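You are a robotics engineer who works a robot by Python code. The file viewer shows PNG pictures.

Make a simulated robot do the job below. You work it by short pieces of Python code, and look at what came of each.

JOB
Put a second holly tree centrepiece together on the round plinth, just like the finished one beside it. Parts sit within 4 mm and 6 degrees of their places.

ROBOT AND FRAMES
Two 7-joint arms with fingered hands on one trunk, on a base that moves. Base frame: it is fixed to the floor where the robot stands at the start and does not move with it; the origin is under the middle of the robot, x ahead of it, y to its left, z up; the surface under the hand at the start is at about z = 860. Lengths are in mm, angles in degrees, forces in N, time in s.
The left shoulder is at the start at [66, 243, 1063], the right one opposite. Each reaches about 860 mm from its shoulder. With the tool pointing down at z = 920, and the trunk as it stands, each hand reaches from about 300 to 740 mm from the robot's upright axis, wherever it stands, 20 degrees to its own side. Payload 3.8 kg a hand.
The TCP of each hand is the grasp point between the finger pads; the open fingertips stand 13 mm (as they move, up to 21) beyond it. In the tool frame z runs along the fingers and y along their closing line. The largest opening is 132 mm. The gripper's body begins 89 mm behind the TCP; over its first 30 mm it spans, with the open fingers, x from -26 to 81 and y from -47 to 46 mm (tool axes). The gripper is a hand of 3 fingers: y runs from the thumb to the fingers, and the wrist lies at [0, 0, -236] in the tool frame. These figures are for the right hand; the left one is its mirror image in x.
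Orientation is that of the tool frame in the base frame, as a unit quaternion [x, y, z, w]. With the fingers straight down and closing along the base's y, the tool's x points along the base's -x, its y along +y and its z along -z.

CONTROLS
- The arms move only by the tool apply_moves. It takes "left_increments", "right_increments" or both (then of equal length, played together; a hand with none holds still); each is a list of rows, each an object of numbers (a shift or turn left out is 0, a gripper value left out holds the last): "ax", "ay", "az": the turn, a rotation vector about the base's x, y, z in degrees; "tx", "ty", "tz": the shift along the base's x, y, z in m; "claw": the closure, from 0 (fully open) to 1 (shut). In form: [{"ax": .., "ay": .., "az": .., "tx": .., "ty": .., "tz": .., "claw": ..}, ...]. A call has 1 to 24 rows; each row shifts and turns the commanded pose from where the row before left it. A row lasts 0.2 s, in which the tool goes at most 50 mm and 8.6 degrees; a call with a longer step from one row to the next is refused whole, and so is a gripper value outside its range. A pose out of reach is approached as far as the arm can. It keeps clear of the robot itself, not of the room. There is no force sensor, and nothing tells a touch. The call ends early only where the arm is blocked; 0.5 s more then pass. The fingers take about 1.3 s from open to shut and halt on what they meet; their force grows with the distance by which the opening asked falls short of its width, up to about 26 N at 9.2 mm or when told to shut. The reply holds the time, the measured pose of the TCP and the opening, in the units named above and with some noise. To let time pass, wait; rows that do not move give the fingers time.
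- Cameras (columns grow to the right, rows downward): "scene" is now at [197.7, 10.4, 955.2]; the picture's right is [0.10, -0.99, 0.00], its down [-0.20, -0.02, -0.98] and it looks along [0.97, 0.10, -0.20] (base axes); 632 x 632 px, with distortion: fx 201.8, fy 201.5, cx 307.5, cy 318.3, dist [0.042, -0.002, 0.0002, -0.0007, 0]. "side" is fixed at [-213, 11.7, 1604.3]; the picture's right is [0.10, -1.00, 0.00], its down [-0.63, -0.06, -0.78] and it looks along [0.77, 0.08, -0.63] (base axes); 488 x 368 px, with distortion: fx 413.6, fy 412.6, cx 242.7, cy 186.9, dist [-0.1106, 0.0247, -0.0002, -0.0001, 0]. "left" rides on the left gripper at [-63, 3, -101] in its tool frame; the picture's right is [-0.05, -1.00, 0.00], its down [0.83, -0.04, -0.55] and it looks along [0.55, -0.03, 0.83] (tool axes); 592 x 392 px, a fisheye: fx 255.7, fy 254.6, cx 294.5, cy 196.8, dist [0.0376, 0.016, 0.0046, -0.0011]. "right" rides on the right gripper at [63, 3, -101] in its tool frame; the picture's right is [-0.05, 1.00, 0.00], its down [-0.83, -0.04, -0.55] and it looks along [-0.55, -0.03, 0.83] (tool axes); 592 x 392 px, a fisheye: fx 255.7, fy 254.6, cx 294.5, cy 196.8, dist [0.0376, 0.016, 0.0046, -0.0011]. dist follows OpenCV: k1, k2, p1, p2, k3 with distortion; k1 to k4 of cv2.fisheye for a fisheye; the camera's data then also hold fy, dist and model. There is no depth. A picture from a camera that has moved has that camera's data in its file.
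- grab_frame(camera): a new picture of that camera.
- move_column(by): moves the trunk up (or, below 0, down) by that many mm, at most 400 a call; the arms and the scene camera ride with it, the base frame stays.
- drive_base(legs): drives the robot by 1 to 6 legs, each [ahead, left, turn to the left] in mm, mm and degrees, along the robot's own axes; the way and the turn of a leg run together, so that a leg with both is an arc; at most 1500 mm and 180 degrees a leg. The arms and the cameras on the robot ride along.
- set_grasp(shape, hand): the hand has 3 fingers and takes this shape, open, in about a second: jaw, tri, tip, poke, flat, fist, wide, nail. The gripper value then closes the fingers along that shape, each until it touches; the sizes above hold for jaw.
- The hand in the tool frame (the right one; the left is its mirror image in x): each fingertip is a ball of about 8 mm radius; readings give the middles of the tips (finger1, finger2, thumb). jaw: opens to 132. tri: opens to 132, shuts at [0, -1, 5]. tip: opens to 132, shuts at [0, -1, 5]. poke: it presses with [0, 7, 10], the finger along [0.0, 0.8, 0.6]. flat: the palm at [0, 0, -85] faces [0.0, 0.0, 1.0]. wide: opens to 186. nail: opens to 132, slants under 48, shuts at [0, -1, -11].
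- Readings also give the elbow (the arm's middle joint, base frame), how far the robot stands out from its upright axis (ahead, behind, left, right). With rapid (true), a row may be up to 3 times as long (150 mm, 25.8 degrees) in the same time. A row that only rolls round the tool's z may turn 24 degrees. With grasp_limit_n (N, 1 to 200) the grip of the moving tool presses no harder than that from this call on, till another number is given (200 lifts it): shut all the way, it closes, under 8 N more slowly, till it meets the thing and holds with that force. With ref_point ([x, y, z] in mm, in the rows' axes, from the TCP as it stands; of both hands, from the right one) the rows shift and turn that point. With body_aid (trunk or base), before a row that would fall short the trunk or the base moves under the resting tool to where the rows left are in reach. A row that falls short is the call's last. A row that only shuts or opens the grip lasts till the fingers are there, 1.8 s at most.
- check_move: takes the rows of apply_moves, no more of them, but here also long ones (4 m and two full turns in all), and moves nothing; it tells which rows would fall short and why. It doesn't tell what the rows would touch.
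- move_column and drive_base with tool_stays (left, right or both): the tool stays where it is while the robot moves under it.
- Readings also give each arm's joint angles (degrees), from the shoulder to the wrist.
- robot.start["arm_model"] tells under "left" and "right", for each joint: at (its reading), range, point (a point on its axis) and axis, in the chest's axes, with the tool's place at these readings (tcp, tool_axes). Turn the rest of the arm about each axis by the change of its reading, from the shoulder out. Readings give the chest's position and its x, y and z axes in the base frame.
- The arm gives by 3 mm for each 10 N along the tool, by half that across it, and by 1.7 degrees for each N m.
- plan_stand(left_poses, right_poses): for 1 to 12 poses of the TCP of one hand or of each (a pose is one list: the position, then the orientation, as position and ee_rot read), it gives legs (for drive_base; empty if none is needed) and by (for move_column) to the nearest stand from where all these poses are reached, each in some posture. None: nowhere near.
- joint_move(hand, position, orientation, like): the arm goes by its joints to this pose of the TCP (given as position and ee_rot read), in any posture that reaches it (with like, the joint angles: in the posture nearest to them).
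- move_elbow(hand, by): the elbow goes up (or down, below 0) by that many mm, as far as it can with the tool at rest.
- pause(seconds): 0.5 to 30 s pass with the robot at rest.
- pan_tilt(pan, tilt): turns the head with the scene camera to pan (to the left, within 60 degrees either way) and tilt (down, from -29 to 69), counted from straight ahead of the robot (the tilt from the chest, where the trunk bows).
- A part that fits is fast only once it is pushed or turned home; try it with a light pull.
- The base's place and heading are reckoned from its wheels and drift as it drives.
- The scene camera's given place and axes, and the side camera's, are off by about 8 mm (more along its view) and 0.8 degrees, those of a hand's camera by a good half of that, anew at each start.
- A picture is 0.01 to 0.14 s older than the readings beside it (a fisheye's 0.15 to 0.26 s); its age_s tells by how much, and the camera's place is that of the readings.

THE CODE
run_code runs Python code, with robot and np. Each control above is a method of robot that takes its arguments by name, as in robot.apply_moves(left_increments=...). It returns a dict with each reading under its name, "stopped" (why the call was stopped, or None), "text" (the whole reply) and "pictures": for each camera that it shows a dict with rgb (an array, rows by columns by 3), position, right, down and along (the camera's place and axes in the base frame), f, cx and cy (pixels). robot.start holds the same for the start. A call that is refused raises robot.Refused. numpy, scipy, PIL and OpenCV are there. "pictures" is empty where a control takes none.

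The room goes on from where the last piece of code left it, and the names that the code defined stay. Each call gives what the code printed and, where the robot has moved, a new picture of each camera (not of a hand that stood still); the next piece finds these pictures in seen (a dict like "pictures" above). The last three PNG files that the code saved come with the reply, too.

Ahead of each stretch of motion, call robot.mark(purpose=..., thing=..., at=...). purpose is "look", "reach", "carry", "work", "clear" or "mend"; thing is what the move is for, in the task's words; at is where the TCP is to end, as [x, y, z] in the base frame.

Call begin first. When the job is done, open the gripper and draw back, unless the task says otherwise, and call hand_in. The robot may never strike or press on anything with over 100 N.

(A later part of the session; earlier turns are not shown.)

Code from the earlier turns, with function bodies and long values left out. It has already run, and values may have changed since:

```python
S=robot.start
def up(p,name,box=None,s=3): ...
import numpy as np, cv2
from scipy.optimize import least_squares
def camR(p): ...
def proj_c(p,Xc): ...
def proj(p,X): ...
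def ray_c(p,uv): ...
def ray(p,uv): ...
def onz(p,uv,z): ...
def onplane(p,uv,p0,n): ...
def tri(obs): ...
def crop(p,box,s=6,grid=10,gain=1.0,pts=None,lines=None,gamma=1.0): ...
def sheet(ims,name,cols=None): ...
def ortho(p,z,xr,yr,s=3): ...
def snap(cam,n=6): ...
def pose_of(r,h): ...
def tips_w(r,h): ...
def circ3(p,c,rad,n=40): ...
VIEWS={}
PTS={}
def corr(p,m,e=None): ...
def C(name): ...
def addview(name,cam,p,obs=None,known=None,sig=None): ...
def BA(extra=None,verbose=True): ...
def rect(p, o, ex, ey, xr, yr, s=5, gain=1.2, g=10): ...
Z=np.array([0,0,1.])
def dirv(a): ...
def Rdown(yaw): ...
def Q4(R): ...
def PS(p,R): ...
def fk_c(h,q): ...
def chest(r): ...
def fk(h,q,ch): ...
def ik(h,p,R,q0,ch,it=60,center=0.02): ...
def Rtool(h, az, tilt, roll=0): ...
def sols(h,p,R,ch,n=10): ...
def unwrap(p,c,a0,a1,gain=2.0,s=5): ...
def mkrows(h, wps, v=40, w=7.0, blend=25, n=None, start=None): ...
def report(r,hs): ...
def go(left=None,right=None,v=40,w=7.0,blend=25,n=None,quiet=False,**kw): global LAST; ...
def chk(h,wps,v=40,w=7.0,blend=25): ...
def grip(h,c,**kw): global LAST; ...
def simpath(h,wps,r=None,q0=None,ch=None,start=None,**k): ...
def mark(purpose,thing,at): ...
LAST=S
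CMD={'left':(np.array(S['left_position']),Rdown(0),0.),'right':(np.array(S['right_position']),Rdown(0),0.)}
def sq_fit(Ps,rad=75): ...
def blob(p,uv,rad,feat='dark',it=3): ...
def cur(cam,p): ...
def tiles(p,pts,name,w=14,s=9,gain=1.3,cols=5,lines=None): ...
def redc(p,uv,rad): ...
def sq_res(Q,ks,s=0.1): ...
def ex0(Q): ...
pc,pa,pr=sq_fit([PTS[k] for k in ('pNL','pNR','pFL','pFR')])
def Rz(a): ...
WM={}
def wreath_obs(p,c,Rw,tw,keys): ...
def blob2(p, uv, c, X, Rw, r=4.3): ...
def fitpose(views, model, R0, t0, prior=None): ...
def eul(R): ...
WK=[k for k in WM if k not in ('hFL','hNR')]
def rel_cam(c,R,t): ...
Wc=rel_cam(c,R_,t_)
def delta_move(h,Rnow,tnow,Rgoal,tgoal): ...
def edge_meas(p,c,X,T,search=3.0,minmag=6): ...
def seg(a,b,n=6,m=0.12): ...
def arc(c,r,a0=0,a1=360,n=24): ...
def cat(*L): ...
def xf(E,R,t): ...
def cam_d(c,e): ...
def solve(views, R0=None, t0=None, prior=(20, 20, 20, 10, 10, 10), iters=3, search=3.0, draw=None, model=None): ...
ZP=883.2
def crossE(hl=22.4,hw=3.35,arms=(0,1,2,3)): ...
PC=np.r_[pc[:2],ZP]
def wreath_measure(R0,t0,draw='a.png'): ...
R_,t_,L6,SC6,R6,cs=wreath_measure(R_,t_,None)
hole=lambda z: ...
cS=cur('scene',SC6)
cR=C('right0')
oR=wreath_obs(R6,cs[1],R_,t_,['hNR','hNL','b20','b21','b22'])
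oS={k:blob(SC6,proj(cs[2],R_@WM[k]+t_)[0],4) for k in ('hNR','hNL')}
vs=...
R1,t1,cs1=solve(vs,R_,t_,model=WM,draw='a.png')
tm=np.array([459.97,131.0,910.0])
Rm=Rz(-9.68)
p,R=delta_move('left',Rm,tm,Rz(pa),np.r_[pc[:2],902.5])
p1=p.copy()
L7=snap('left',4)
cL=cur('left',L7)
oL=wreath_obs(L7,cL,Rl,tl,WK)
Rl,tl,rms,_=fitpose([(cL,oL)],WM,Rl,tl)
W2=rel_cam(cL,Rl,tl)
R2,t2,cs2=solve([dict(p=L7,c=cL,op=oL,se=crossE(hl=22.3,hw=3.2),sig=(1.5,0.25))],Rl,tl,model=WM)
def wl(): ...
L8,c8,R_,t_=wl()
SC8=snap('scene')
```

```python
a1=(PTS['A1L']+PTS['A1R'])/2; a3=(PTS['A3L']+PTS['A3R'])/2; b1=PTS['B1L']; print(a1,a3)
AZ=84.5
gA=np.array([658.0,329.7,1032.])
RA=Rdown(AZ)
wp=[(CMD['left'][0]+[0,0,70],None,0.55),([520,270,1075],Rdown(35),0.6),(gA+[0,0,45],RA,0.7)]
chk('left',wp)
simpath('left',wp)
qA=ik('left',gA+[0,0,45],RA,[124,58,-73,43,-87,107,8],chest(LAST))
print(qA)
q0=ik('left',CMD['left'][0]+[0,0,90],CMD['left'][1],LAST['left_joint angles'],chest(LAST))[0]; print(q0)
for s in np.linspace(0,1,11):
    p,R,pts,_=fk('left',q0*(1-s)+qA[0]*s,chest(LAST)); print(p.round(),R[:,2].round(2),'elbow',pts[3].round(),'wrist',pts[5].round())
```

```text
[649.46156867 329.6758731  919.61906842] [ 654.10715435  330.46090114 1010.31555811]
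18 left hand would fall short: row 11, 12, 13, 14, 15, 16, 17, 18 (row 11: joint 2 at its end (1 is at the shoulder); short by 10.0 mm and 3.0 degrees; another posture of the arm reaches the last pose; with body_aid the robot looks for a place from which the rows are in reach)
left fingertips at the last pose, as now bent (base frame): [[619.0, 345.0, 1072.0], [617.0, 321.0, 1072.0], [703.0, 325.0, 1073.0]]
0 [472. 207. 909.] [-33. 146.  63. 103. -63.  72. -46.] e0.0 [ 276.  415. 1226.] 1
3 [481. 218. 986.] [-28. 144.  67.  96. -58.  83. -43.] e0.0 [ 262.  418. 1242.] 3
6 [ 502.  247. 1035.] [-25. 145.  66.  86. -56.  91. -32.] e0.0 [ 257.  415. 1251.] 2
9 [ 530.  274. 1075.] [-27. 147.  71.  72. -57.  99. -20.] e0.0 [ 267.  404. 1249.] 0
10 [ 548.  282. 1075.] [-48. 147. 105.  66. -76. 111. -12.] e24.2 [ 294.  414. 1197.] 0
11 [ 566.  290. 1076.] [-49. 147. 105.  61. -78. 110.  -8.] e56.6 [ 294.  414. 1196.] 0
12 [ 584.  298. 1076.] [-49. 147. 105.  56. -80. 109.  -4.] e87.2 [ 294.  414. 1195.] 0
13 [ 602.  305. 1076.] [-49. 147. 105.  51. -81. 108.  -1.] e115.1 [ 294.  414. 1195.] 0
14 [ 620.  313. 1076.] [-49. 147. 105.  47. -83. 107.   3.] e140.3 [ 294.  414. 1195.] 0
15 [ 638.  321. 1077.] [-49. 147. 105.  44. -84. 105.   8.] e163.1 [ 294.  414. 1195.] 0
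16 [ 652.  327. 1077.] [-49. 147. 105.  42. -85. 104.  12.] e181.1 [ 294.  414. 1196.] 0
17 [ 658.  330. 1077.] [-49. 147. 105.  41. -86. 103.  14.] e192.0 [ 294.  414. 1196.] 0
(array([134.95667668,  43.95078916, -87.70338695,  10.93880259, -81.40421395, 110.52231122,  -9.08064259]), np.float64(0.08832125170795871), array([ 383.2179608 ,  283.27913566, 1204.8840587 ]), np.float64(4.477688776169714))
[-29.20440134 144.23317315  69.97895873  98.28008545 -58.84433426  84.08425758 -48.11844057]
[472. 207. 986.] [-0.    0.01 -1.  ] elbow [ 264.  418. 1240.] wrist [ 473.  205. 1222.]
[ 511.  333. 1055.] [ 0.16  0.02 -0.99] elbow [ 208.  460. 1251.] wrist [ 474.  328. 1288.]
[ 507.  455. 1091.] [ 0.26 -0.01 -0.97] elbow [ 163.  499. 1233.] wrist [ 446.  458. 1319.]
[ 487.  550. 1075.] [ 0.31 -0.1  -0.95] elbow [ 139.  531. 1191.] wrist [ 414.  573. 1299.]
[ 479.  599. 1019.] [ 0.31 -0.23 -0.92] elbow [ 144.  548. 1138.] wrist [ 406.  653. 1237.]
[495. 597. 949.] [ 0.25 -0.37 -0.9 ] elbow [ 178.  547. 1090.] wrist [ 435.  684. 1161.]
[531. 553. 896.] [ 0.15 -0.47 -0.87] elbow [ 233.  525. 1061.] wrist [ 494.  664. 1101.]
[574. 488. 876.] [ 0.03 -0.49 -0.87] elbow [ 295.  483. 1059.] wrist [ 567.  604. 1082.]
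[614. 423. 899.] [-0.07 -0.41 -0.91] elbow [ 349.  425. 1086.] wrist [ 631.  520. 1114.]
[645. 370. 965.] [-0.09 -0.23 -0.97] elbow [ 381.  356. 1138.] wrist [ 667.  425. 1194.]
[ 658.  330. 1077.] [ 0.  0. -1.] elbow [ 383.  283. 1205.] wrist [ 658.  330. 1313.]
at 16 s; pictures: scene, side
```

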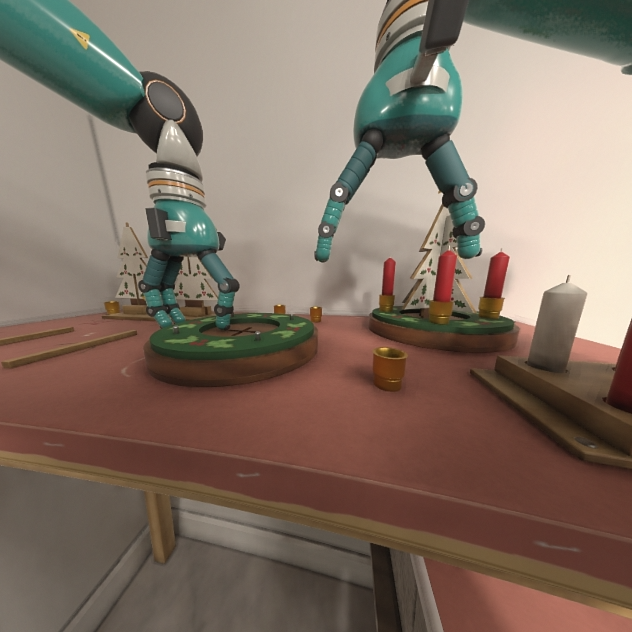

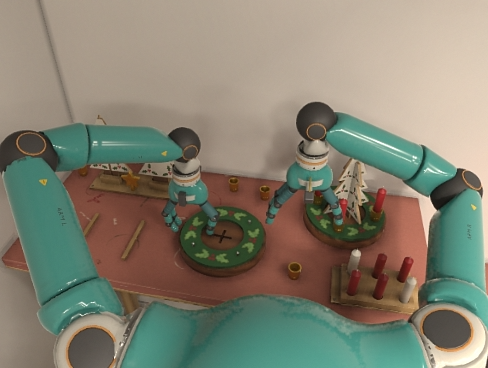

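```python
ch=chest(LAST)
q=np.array(LAST['left_joint angles']); 
for j2 in (100,104,107,110):
    q2=q.copy(); q2[1]=j2; p,R,pts,ax=fk('left',q2,ch); print(j2,np.degrees(np.arccos(ax[0]@ax[2])).round(1),pts[3].round(),np.linalg.norm(pts[5]-pts[3]).round())
def chkq(h,wps,v=48,w=8.4,blend=40,**k):
    rows,ps=mkrows(h,wps,v,w,blend)
    if len(rows)>24: rows,ps=mkrows(h,wps,v,w,blend,n=24)
    return len(rows),robot.check_move(**{h+'_increments':rows},**k)['text'].split('\n')[0][:230]
c3=np.array([668.4,128.6,880]); Rc3=Rtool('left',-12,28)
print(sols('left',c3,Rc3,ch,8))
up=(CMD['left'][0]+[0,0,55],None,0.55)
end=(c3-Rc3[:,2]*70,Rc3,0.6)
print('direct',chkq('left',[up,end]))
for via,tl in [([470,380,1000],30),([450,380,960],30),([450,420,960],30),([470,450,950],35),([420,400,960],30),([450,350,960],45),([430,330,950],45),([480,400,950],50),([400,450,950],20)]:
    print(via,tl,chkq('left',[up,(via,Rtool('left',-10,tl),0.6),end]))
```

```text
100 7.2 [  87.  557. 1139.] 299.0
104 3.2 [ 106.  552. 1149.] 299.0
code27:5: RuntimeWarning: invalid value encountered in arccos
  q2=q.copy(); q2[1]=j2; p,R,pts,ax=fk('left',q2,ch); print(j2,np.degrees(np.arccos(ax[0]@ax[2])).round(1),pts[3].round(),np.linalg.norm(pts[5]-pts[3]).round())
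107 nan [ 121.  547. 1157.] 299.0
110 2.8 [ 135.  541. 1164.] 299.0
[([94, 50, -49, 89, 59, -84, 132], [373, 375, 1019], 31), ([103, 55, -65, 90, -112, 75, -43], [374, 385, 1068], 40)]
direct (7, 'left hand would fall short: row 4, 5, 6, 7 (row 4: joint 2 at its end (1 is at the shoulder); short by 21.0 mm and 3.0 degrees; another posture of the arm reaches the last pose; with body_aid the robot looks for a place from which')
[470, 380, 1000] 30 (14, 'left hand would fall short: row 13, 14 (row 13: joint 2 at its end (1 is at the shoulder); short by 34.0 mm and 0.0 degrees; another posture of the arm reaches the last pose; with body_aid the robot looks for a place from which th')
[450, 380, 960] 30 (14, 'left hand would fall short: row 13, 14 (row 13: joint 2 at its end (1 is at the shoulder); short by 33.0 mm and 0.0 degrees; another posture of the arm reaches the last pose; with body_aid the robot looks for a place from which th')
[450, 420, 960] 30 (15, 'every row is in reach')
[470, 450, 950] 35 (16, 'every row is in reach')
[420, 400, 960] 30 (15, 'every row is in reach')
[450, 350, 960] 45 (15, 'every row is in reach')
[430, 330, 950] 45 (15, 'left hand would fall short: row 14, 15 (row 14: joint 2 at its end (1 is at the shoulder); short by 27.0 mm and 2.0 degrees; another posture of the arm reaches the last pose; with body_aid the robot looks for a place from which th')
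[480, 400, 950] 50 (16, 'every row is in reach')
[400, 450, 950] 20 (17, 'left hand would fall short: row 16, 17 (row 16: joint 2 at its end (1 is at the shoulder); short by 36.0 mm and 1.0 degrees; another posture of the arm reaches the last pose; with body_aid the robot looks for a place from which th')
at 16 s; pictures: scene, side
```

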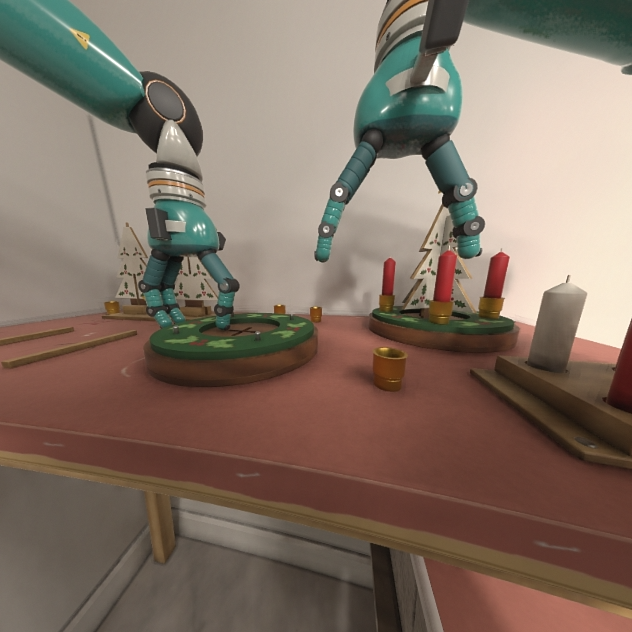

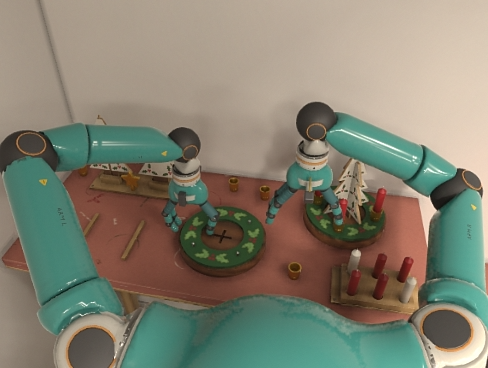

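```python
far=([700,150,950],Rtool('left',-12,28),0.6)
for via,tl in [([450,420,960],30),([470,450,950],35),([420,400,960],30),([450,350,960],45),([480,400,950],50),([480,380,950],45),([470,390,950],40),([490,350,950],50),([500,330,950],55),([500,400,940],40),([480,420,940],30)]:
    print(via,tl,chkq('left',[up,(via,Rtool('left',-10,tl),0.6),far],v=40,w=7)[1][:100])
simpath('left',[up,([470,390,950],Rtool('left',-10,40),0.6),end],v=25,w=5)
```

```text
[450, 420, 960] 30 every row is in reach
[470, 450, 950] 35 every row is in reach
[420, 400, 960] 30 every row is in reach
[450, 350, 960] 45 every row is in reach
[480, 400, 950] 50 every row is in reach
[480, 380, 950] 45 every row is in reach
[470, 390, 950] 40 every row is in reach
[490, 350, 950] 50 every row is in reach
[500, 330, 950] 55 every row is in reach
[500, 400, 940] 40 every row is in reach
[480, 420, 940] 30 every row is in reach
0 [472. 207. 904.] [-34. 146.  63. 103. -63.  71. -46.] e0.0 [ 277.  415. 1225.] 1
3 [472. 225. 950.] [-30. 140.  66. 106. -64.  76. -47.] e0.0 [ 251.  439. 1231.] 7
6 [471. 291. 950.] [-25. 122.  62. 119. -79.  69. -47.] e0.0 [ 183.  508. 1201.] 25
9 [470. 357. 950.] [-23. 102.  59. 126. -94.  63. -54.] e0.0 [ 103.  554. 1142.] 18
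12 [490. 360. 949.] [-22. 101.  55. 127. -99.  56. -53.] e0.0 [  99.  556. 1136.] 17
15 [529. 299. 947.] [-22. 119.  52. 121. -97.  50. -42.] e0.0 [ 171.  517. 1194.] 23
18 [569. 239. 945.] [-25. 136.  53. 111. -90.  47. -39.] e0.0 [ 233.  458. 1229.] 11
21 [609. 178. 943.] [-40. 147.  71.  98. -88.  54. -41.] e0.0 [ 289.  412. 1209.] 0
22 [622. 158. 943.] [-53. 147.  89.  93. -95.  63. -40.] e51.2 [ 300.  419. 1172.] 0
23 [632. 143. 942.] [-53. 147.  89.  90. -95.  64. -40.] e100.2 [ 300.  419. 1172.] 0
24 [636. 135. 942.] [-53. 147.  89.  89. -95.  64. -39.] e122.4 [ 300.  419. 1173.] 0
at 16 s; pictures: scene, side
```

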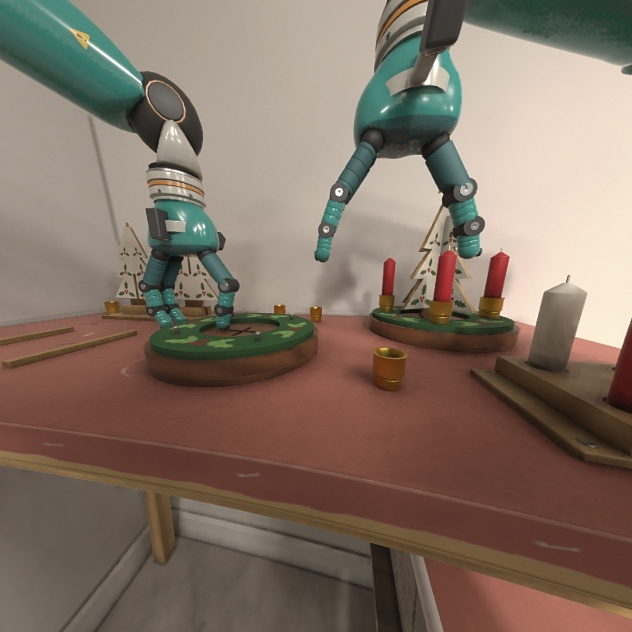

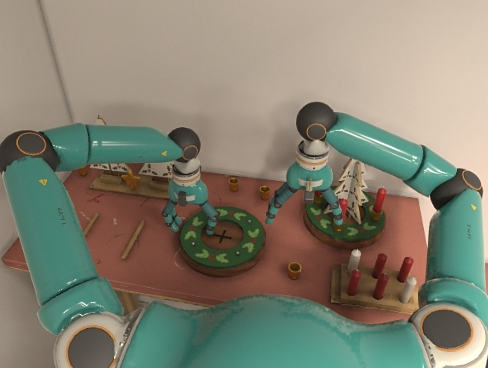

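```python
g1=np.r_[PTS['cup1'][:2],885.0]
wl_=[(CMD['left'][0]+[0,0,50],None,0.55),([470,390,955],Rtool('left',-10,40),0.58)]
wr_=[(g1+[8,-2,45],None,0.55),(g1,None,0.58)]
print(chkq('right',wr_+[(g1+[0,0,50],None,None),(np.r_[PTS['pNR'][:2],930],None,None),(np.r_[PTS['pNR'][:2],915],None,None)]))
mark('reach','candle cup',g1)
r=go(left=wl_,right=wr_,v=30,w=5.5,blend=30)
```

```text
(11, 'every row is in reach')
t 18.3 stopped None
left [470.7 390.  954.3] err [ 0.7  0.  -0.7] [0.13 0.06 0.27] w 56.0 tips [[-12.5, 36.5, 5.2], [12.2, 35.7, 5.0], [-0.5, -36.6, 3.8]] q [-23.9, 92.8, 59.2, 128.0, -98.1, 58.2, -59.7] elbow [61.9, 562.5, 1108.1]
right [376.1 -41.  885. ] err [-1.   0.9  0. ] [ 0.    0.   -0.11] w 54.5 tips [[11.8, 35.0, 5.2], [-12.4, 34.6, 4.9], [0.5, -36.0, 4.3]] q [110.2, 48.2, -66.2, 122.6, 95.0, -94.9, 9.1] elbow [392.4, -339.4, 1093.4]
chest [39.8, 0.6, 1075.4] [0.8935, 0.0, -0.4491] base [-1.1, -0.1, -0.2] out [502.0, 280.0, 634.0, 398.0]
at 18 s; pictures: scene, right, left, side
```

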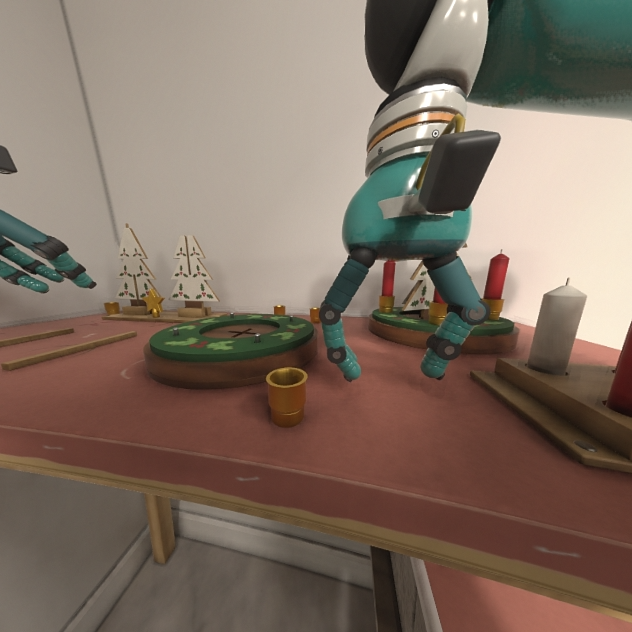

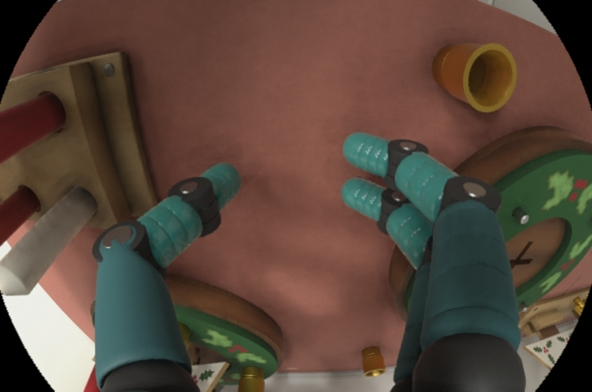

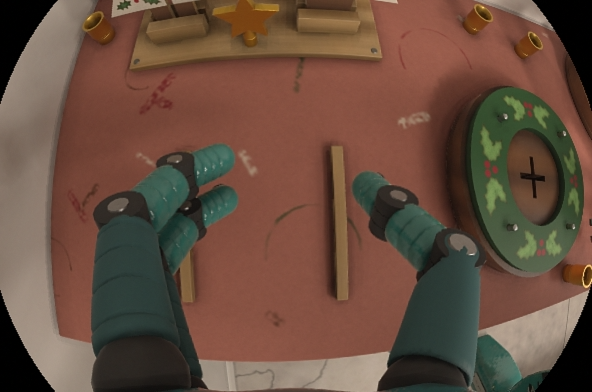

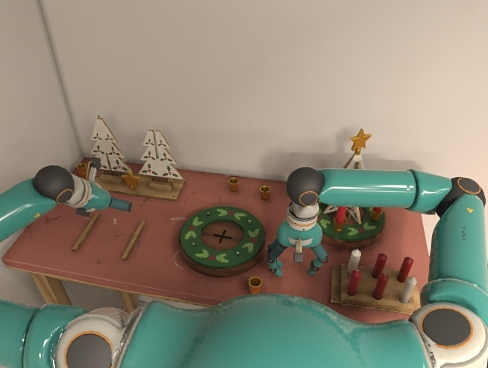

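```python
rows,ps=mkrows('right',wr_,30,5.5,30,n=11,start=(np.array(S['right_position']),Rdown(0),0.))
for p,R,c in ps: print(p.round(1),round(c,2))
V2={c:snap(c,6) for c in ('scene','side','left','right')}
sheet([crop(V2['scene'],(255,355,320,435),9,gain=1.4),crop(V2['right'],(425,35,525,120),7,gain=1.4)],'a.png')
crop(V2['left'],(60,0,592,300),2.8,20,gain=1.3).save('b.png')
sheet([crop(V2['side'],(335,115,390,175),12,gain=1.2),crop(V2['side'],(225,255,290,310),12,gain=1.3)],'c.png')
```

```text
[433.  -52.7 983.8] 0.03
[427.1 -51.6 977.1] 0.09
[419.1 -50.2 968.2] 0.18
[411.2 -48.7 959.2] 0.27
[403.2 -47.2 950.3] 0.35
[395.4 -45.8 941.1] 0.44
[388.6 -44.5 930.7] 0.53
[383.7 -43.5 917.6] 0.56
[380.3 -42.7 902.4] 0.57
[378.1 -42.2 890.6] 0.58
[377.1 -41.9 885. ] 0.58
at 18 s; pictures: a.png, b.png, c.png
```

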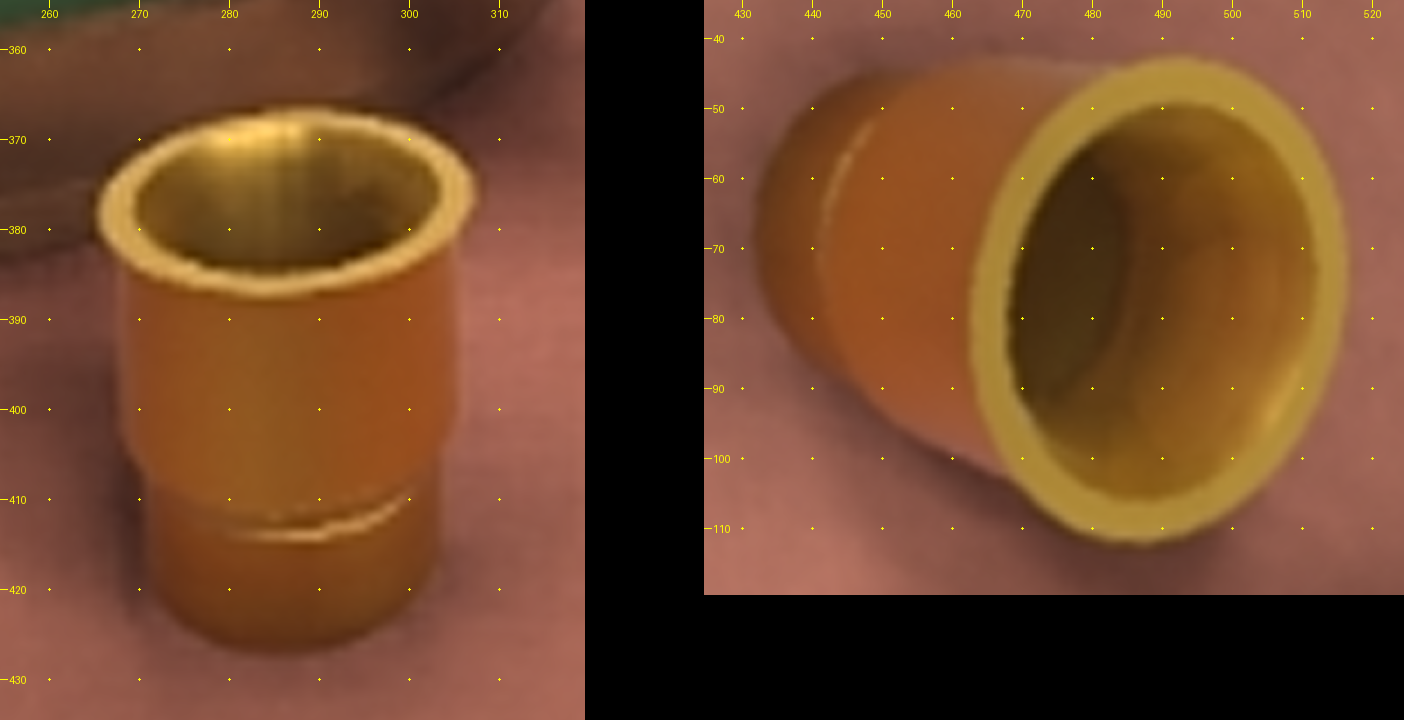

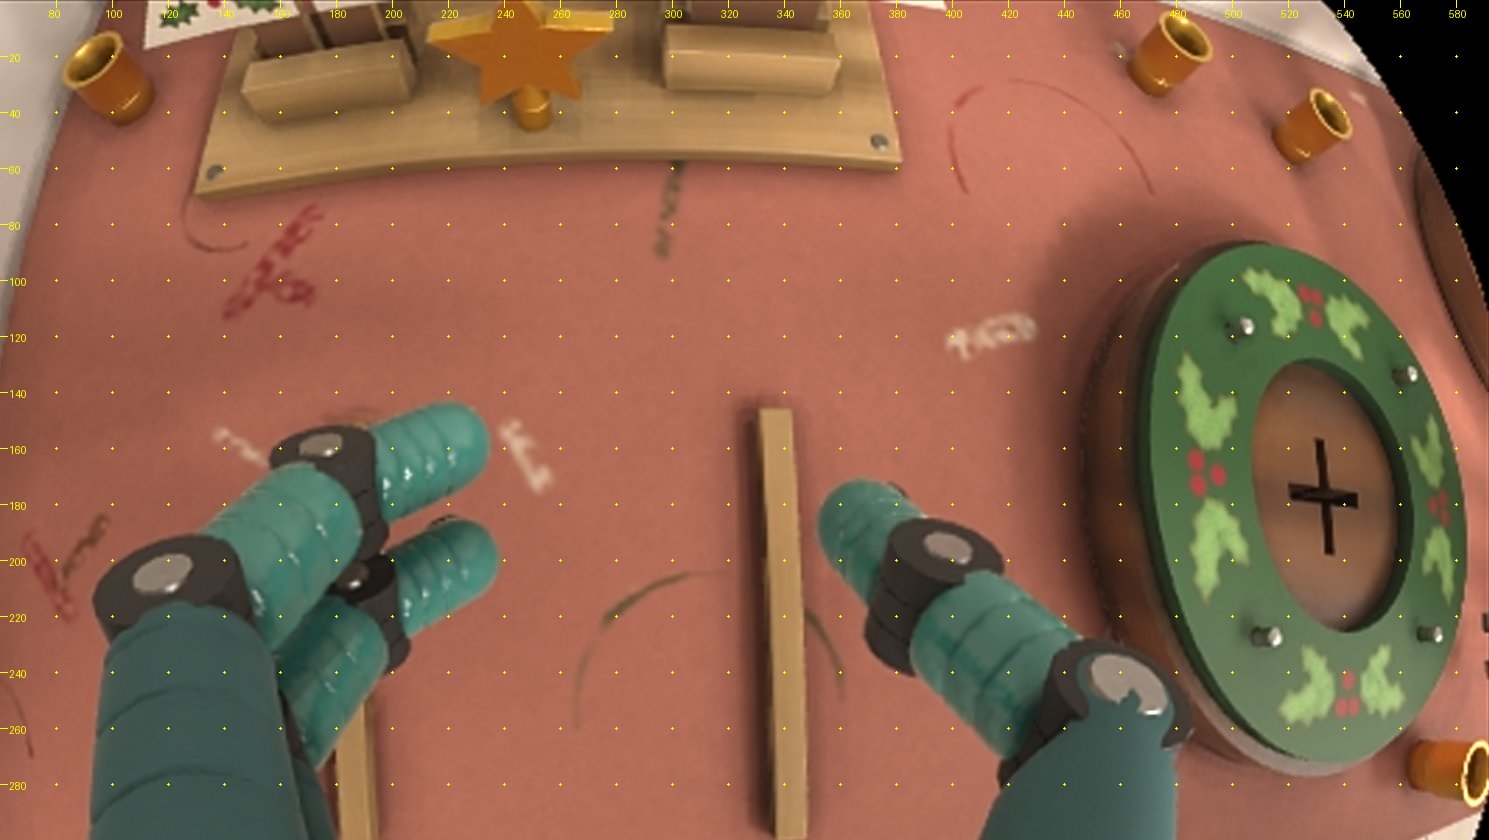

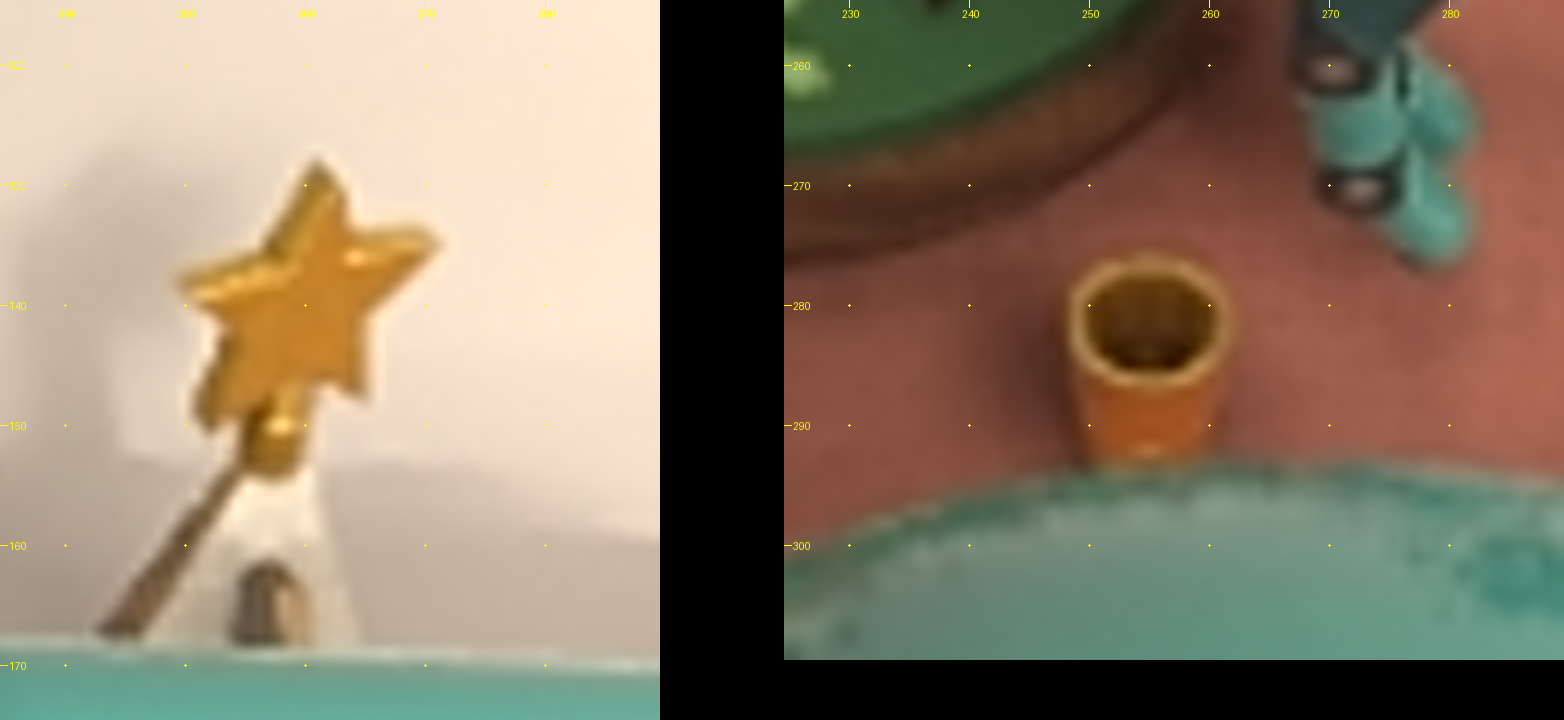

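```python
def circ_center(p,c,X0,r,z=None,search=3,nrm=None):
    # fit a level circle of radius r (free x,y at fixed z) and return the image of its centre
    X=np.array(X0,float)
    for it in range(3):
        E=arc(X,r,0,360,30); uv,n,ok=edge_meas(p,c,E[0],E[1],search if it==0 else 1.5)
        s=least_squares(lambda d:((proj(c,E[0][ok]+[d[0],d[1],0])-uv[ok])*n[ok]).sum(1),[0,0],loss='cauchy',f_scale=0.4); X[:2]+=s.x
    return X,tuple(proj(c,X)[0])
cS=cur('scene',V2['scene']); cR=cur('right',V2['right']); cL=cur('left',V2['left']); cD=cur('side',V2['side'])
X,res=tri([(cS,(286.3,376.3)),(cR,(491,78)),(cD,(255.1,281.5))]); print(X,res)
# profile of the cup from the scene picture
az=np.degrees(np.arctan2(X[1]-cS['position'][1],X[0]-cS['position'][0]))
sheet([rect(cS,np.r_[X[:2],860],dirv(az-90),Z,(-22,22),(-10,42),14,gain=1.5,g=5),rect(cR,X,dirv(-90),dirv(0),(-22,22),(-22,22),14,gain=1.5,g=5)],'a.png')
pl={k:proj(cL,PTS[k])[0] for k in ('pFL','pFR','pNL','pNR','cross','cup2','cup3','cup4')}
tiles(V2['left'],pl,'b.png',cols=4,w=14,s=12)
pr_={k:proj(cR,PTS[k])[0] for k in ('pNR','cross','cup2','w1')}
tiles(V2['right'],pr_,'c.png',cols=4,w=14,s=12,gain=1.8)
```

```text
[329.44231584  42.34796236 890.63643143] [array([-0.2, -1.1]), array([-2.7, -1.8]), array([-0.3, -0.1])]
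at 18 s; pictures: a.png, b.png, c.png
```

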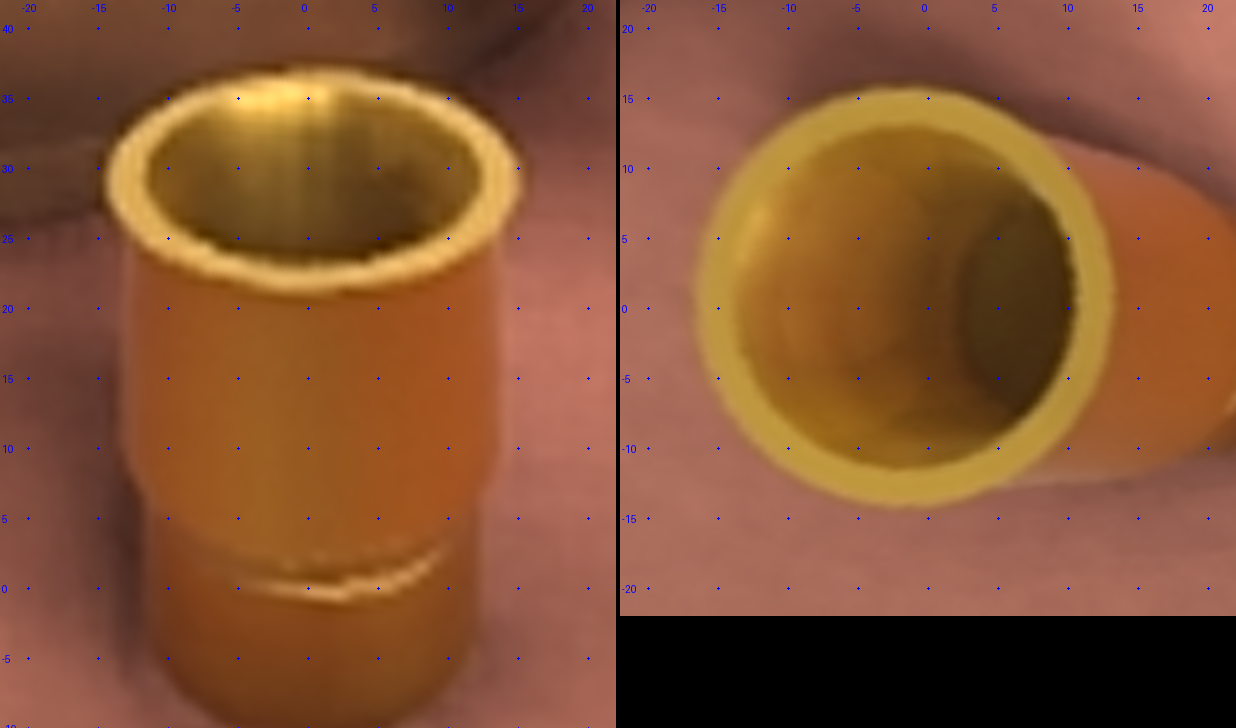

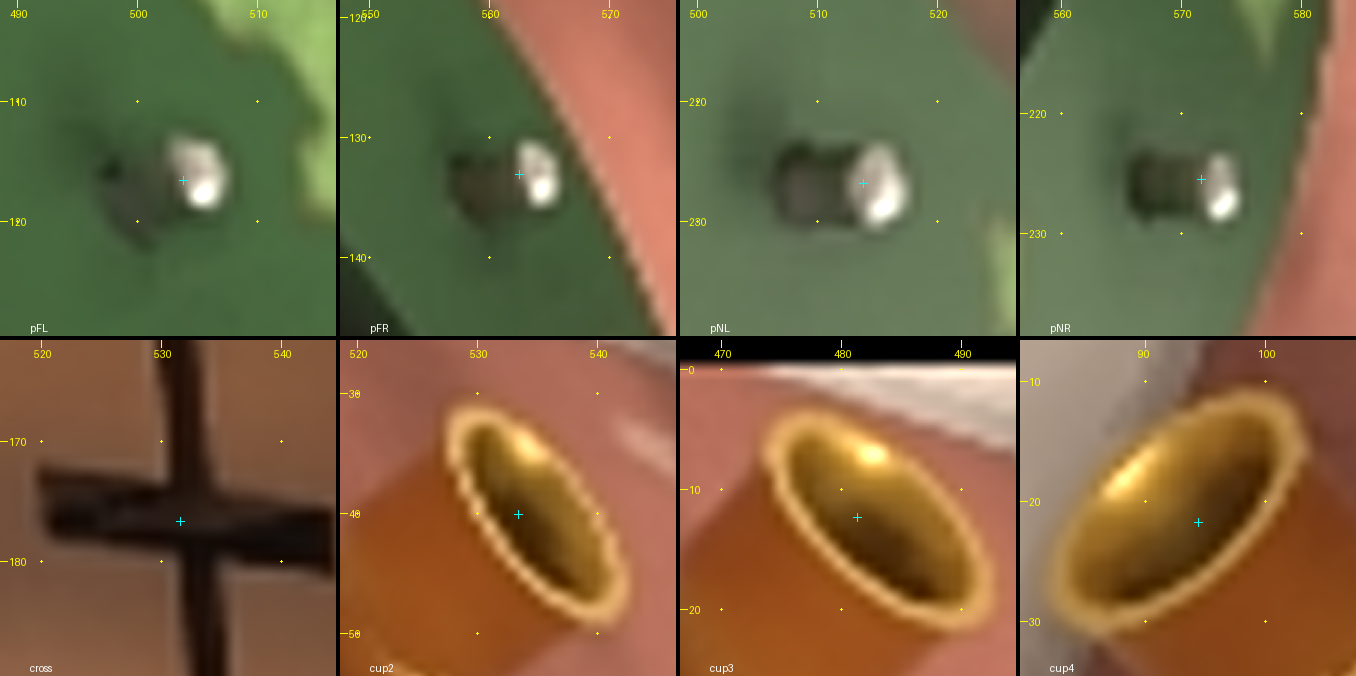

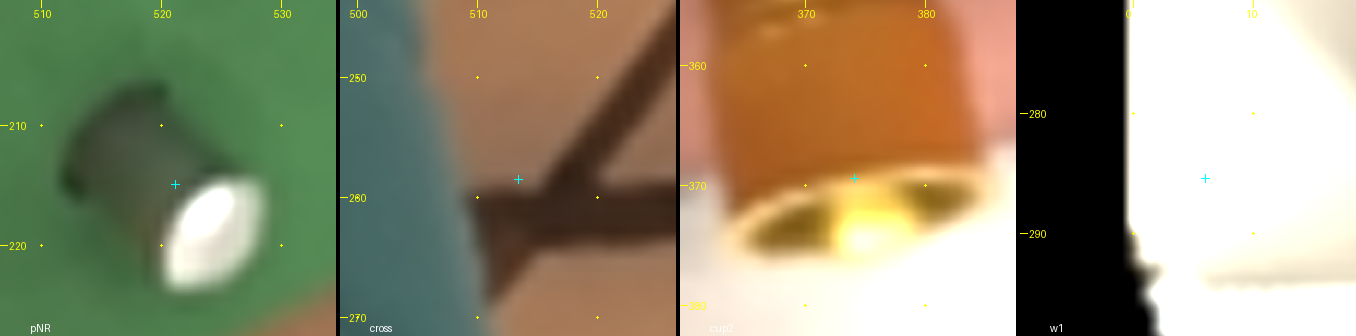

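```python
WB=[k for k in WM if k[0]=='b']
Xr,uvr=circ_center(V2['right'],cR,X+[0.8,1.7,0],14.95); Xs,uvs=circ_center(V2['scene'],cS,X+[0,-0.4,-1.3],14.8); print(Xr,Xs)
def berry_obs(p,c,keys,shift=(0,0),sig=0.3):
    ob={}
    for k in keys:
        Xb=PTS.get('w'+k,Rz(pa)@WM[k]+PC+[0.2,0.3,8]); ob['w'+k]=blob2(p,proj(c,Xb)[0]+np.array(shift),c,Xb,Rz(pa))+(sig,)
    return ob
obL=dict(pFL=(505.2,116.2,0.5),pFR=(564.2,133.2,0.5),pNL=(515.5,227.2,0.5),pNR=(573.3,226.3,0.5),cross=(532.7,176.7,0.3),cup2=(534.9,40.1),cup3=(483.2,12.6),cup4=(92.8,21.0))
obL.update(berry_obs(V2['left'],cL,['b00','b01','b02','b10','b11','b12','b20','b21','b22'],(1.2,0.2)))
obR=dict(pNR=(524.6,219.3,1.0),cross=(515.7,261.8,0.5),cup2=(374.6,372.3,0.5),cup1b=uvr+(0.3,))
obR.update(berry_obs(V2['right'],cR,['b20','b21','b22'],(3,3)))
ob8=berry_obs(L8,c8,WB); ob8['cross']=tuple(proj(c8,PC)[0])+(0.3,)
addview('left8','left',L8,ob8); addview('left9','left',V2['left'],obL); addview('right9','right',V2['right'],obR)
crop(V2['scene'],(140,295,325,390),8,gain=1.5,pts=proj(cS,[PTS[k] for k in ('pFL','pFR','pNL','pNR','cross','cup2','cup3')])).save('a.png')
crop(V2['right'],(480,120,592,300),6,gain=1.8,pts=[v[:2] for v in obR.values()]).save('b.png')
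addview('scene9','scene',V2['scene'],dict(cup1b=uvs+(0.3,),**{k:redc(V2['scene'],proj(cS,PTS[k])[0],2.8)+(0.3,) for k in ('A1L','A1R','A2L','A2R','B1L','B2L','B2R')}))
VIEWS['side0']['obs']['cup1b']=(255.1,281.5,0.4)
def ex1(Q):
    r=ex0(Q); ks=[k for k in WB if 'w'+k in Q]
    A=np.array([WM[k] for k in ks]); B=np.array([Q['w'+k] for k in ks]); za=A[:,0]+1j*A[:,1]; zb=B[:,0]+1j*B[:,1]
    za=za-za.mean(); zb=zb-zb.mean(); u=(zb*za.conj()).sum(); d=zb-za*u/abs(u)
    return r+list(d.real/0.05)+list(d.imag/0.05)+list((B[:,2]-Q['cross'][2]-8.0)/0.1)+[(Q['cup1b'][2]-Q['cup1'][2])/0.1]
BA(ex1,verbose=('p','c','wb00','wb20'))
```

```text
[330.23106172  44.03248099 890.63643143] [330.67567714  42.29486763 889.33643143]
scene [-3.47 -3.98  0.73 -0.07  0.01  0.25] +- [0.75 0.74 0.8  0.14 0.13 0.13]
side [-1.97 -0.17 -2.9  -0.72 -0.07 -0.05] +- [2.39 2.34 1.42 0.15 0.15 0.09]
left [-0.75  1.44 -0.06 -0.29  0.41 -0.34] +- [0.66 0.64 0.62 0.09 0.1  0.1 ]
right [-0.71  4.57  5.2  -0.02  0.3   0.35] +- [0.68 0.76 0.78 0.15 0.15 0.15]
pNL [416.5 192.1 899.6] +- [0.6 0.5 0.6]
pNR [399.   87.7 899.6] +- [0.6 0.5 0.6]
pFL [520.9 174.7 899.6] +- [0.6 0.6 0.6]
pFR [503.5  70.3 899.6] +- [0.6 0.6 0.6]
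cross [460.  131.2 883.8] +- [0.6 0.5 0.6]
cup1 [376.5 -41.6 890.4] +- [0.7 0.6 0.6]
cup2 [639.3  39.8 890.4] +- [0.9 0.7 0.7]
cup3 [665.9 128.5 890.5] +- [1.  0.9 0.7]
cup4 [692.2 582.8 890.4] +- [1.8 1.5 0.7]
peg [ 671.4  478.7 1077.2] +- [2.1 1.9 1.2]
cup1b [328.8  42.1 890.4] +- [0.6 0.6 0.6]
wb00 [528.3 120.1 891.8] +- [0.6 0.6 0.6]
wb20 [392.2 143.1 891.8] +- [0.6 0.6 0.6]
scene0 rms 0.27 [0.05, -0.0, 0.08, -0.01, -0.0, -0.0] []
side0 rms 0.14 [-0.0, 0.0, 0.0, -0.0, 0.0, 0.0] []
right0 rms 0.67 [0.19, 0.17, 0.54, 0.13, -0.1, -0.04] []
left0 rms 1.19 [0.04, 0.11, 0.05, -0.02, 0.04, -0.0] []
left1 rms 0.09 [0.05, -0.06, 0.12, -0.04, -0.01, 0.03] []
left8 rms 0.14 [0.04, -0.01, 0.21, 0.01, -0.04, -0.02] []
left9 rms 1.31 [0.14, -0.06, -0.41, 0.04, 0.01, 0.03] [('wb01', [-2.0, -0.8]), ('wb02', [2.4, 0.7]), ('wb10', [4.1, 2.0]), ('wb12', [-3.3, -2.5]), ('wb21', [2.2, -0.2]), ('wb22', [-2.0, 0.0])]
right9 rms 1.02 [-0.14, -0.17, -0.56, -0.1, 0.1, 0.04] [('wb21', [-2.2, -0.8]), ('wb22', [2.8, 0.5])]
scene9 rms 0.03 [-0.05, 0.02, -0.07, 0.02, 0.0, 0.0] []
at 18 s; pictures: a.png, b.png
```

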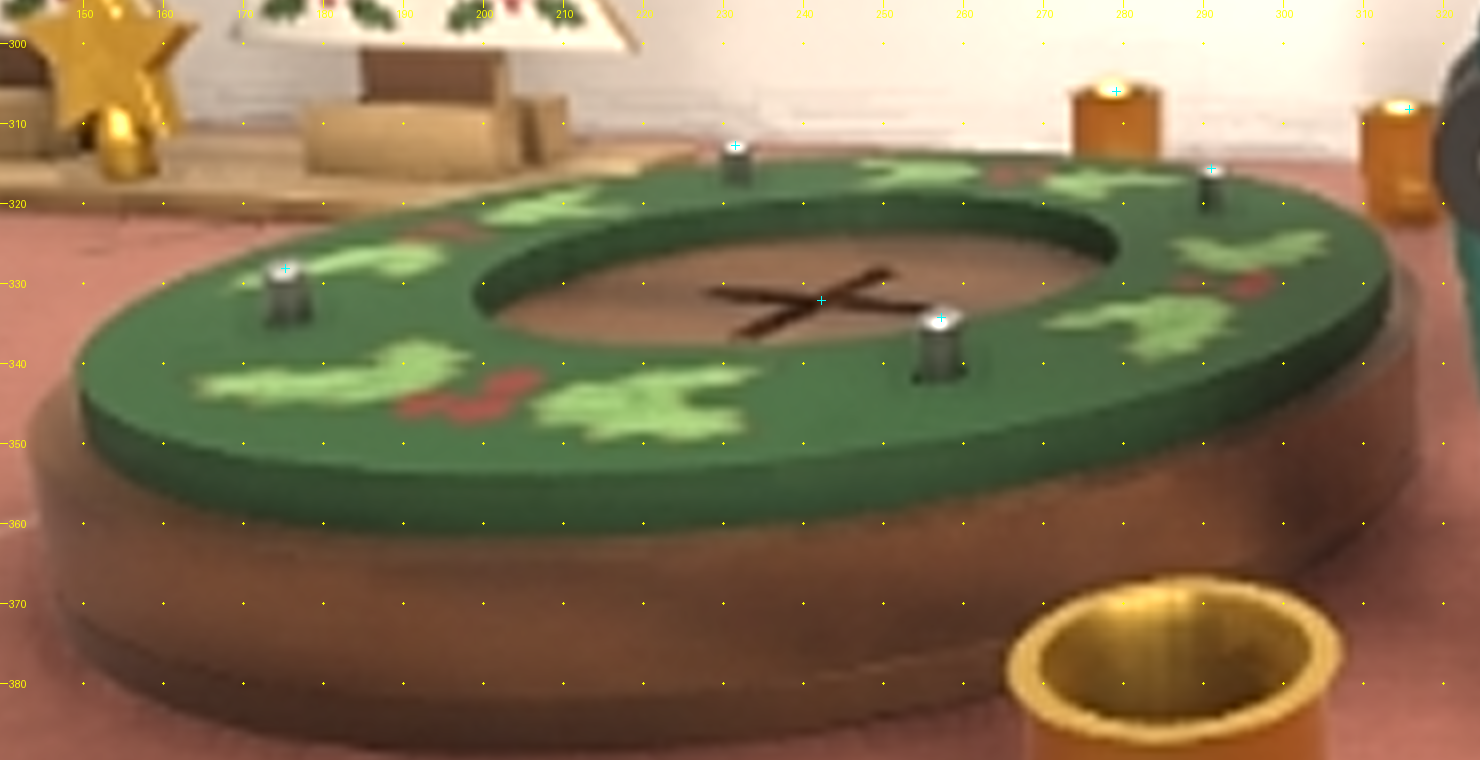

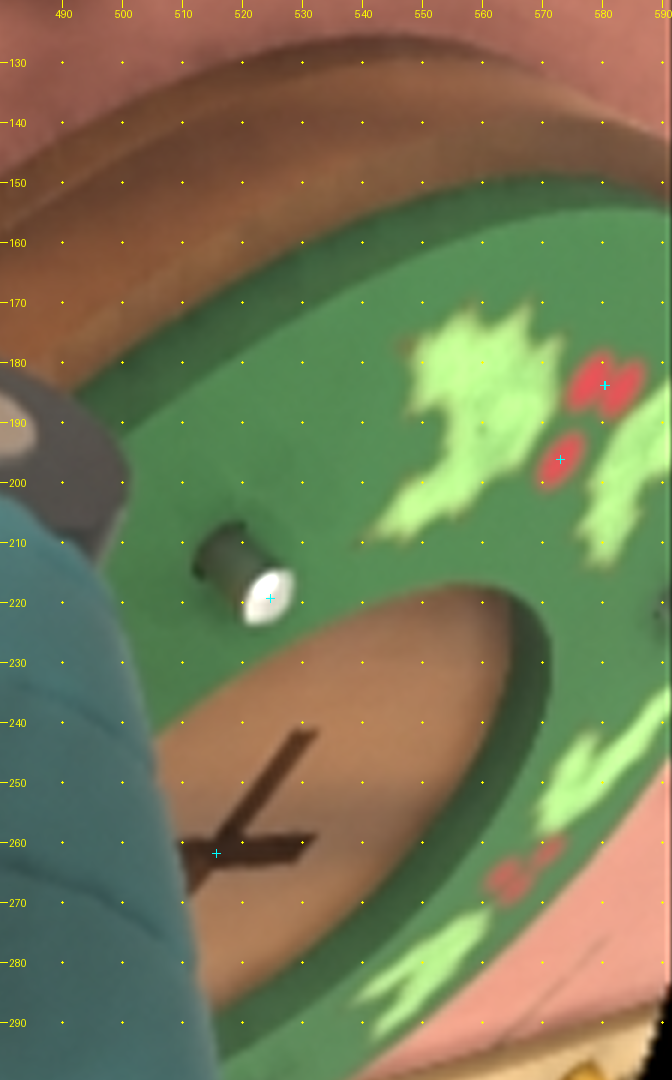

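```python
for n,ks in (('left9',('wb01','wb02','wb10','wb12','wb21','wb22','wb11')),('right9',('wb21','wb22'))):
    for k in ks: VIEWS[n]['obs'].pop(k,None)
for n,v in VIEWS.items():
    if v['cam'] in ('left','right'): v['sig']=(0.55,0.13)
BA(ex1,verbose=('p','c'))
def upd():
    global pc,pa,PC,ZP
    pc,pa,_=sq_fit([PTS[k] for k in ('pNL','pNR','pFL','pFR')]); ZP=PTS['cross'][2]; PC=np.r_[pc[:2],ZP]; print(PC,pa)
upd()
g1=np.r_[PTS['cup1b'][:2],886.0]; R1=Rdown(20)
wr_=[(CMD['right'][0]+[-4,8,42],None,None),(g1+[2,-4,44],R1,None),(g1+[0,0,28],R1,None)]
print(chkq('right',wr_+[(g1,None,None),(g1+[0,0,50],None,None),(np.r_[PTS['pNR'][:2],935],None,None),(np.r_[PTS['pNR'][:2],915],None,None)]))
mark('mend','candle cup',g1)
r=go(right=wr_,v=24,blend=24)
Ra=snap('right',4); cR=cur('right',Ra); X,uv=circ_center(Ra,cR,PTS['cup1b'],14.9); print(X,PTS['cup1b'])
```

```text
scene [-3.59 -4.04  0.88 -0.08  0.06  0.23] +- [0.81 0.78 0.83 0.14 0.14 0.13]
side [-3.17 -0.58 -2.43 -0.74  0.01 -0.06] +- [2.48 2.4  1.48 0.15 0.15 0.1 ]
left [-0.49  0.86  0.23 -0.35  0.43 -0.3 ] +- [0.74 0.75 0.73 0.13 0.12 0.13]
right [-0.53  4.86  5.15  0.02  0.23  0.32] +- [0.77 0.85 0.89 0.17 0.17 0.17]
pNL [416.8 192.  899.6] +- [0.6 0.6 0.6]
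pNR [399.3  87.7 899.6] +- [0.6 0.5 0.6]
pFL [521.1 174.6 899.6] +- [0.7 0.6 0.6]
pFR [503.6  70.2 899.6] +- [0.7 0.6 0.6]
cross [460.2 131.1 883.7] +- [0.6 0.5 0.6]
cup1 [376.6 -41.6 890.3] +- [0.7 0.6 0.7]
cup2 [639.3  39.6 890.4] +- [1.  0.7 0.7]
cup3 [665.7 128.3 890.4] +- [1.1 0.9 0.7]
cup4 [692.  581.5 890.4] +- [2.  1.7 0.8]
peg [ 671.7  478.2 1076.9] +- [2.2 1.9 1.2]
cup1b [329.   42.1 890.3] +- [0.7 0.7 0.7]
scene0 rms 0.26 [0.05, 0.01, 0.08, -0.01, -0.0, -0.0] []
side0 rms 0.13 [-0.0, 0.0, 0.0, -0.0, 0.0, 0.0] []
right0 rms 0.47 [0.26, 0.19, 0.69, 0.13, -0.09, -0.05] []
left0 rms 0.97 [0.16, 0.36, 0.2, -0.02, 0.01, -0.0] []
left1 rms 0.08 [0.07, -0.16, 0.23, -0.03, -0.02, 0.03] []
left8 rms 0.03 [-0.04, 0.08, 0.11, 0.0, 0.02, 0.0] []
left9 rms 0.17 [0.19, -0.28, -0.57, 0.03, -0.0, 0.02] []
right9 rms 0.24 [-0.14, -0.21, -0.73, -0.1, 0.08, 0.04] []
scene9 rms 0.03 [-0.05, 0.0, -0.07, 0.02, 0.0, 0.0] []
[460.18480039 131.12699121 883.73332378] -9.520718832575787
(10, 'every row is in reach')
t 20.3 stopped None
right [328.8  43.  915. ] err [-0.2  0.9  1. ] [-0.32 -0.17 -0.19] w 55.7 tips [[12.7, 36.0, 5.0], [-12.3, 36.0, 5.1], [-0.4, -36.3, 3.6]] q [117.7, 31.9, -65.2, 117.1, 98.0, -97.4, 1.8] elbow [407.6, -238.9, 1111.1]
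chest [39.8, 0.5, 1075.4] [0.8935, 0.0, -0.4491] base [-1.1, -0.1, -0.2] out [501.0, 280.0, 634.0, 315.0]
[329.27010904  42.13268097 890.32780249] [329.01578368  42.148437   890.32780249]
at 20 s; pictures: scene, right, side
```

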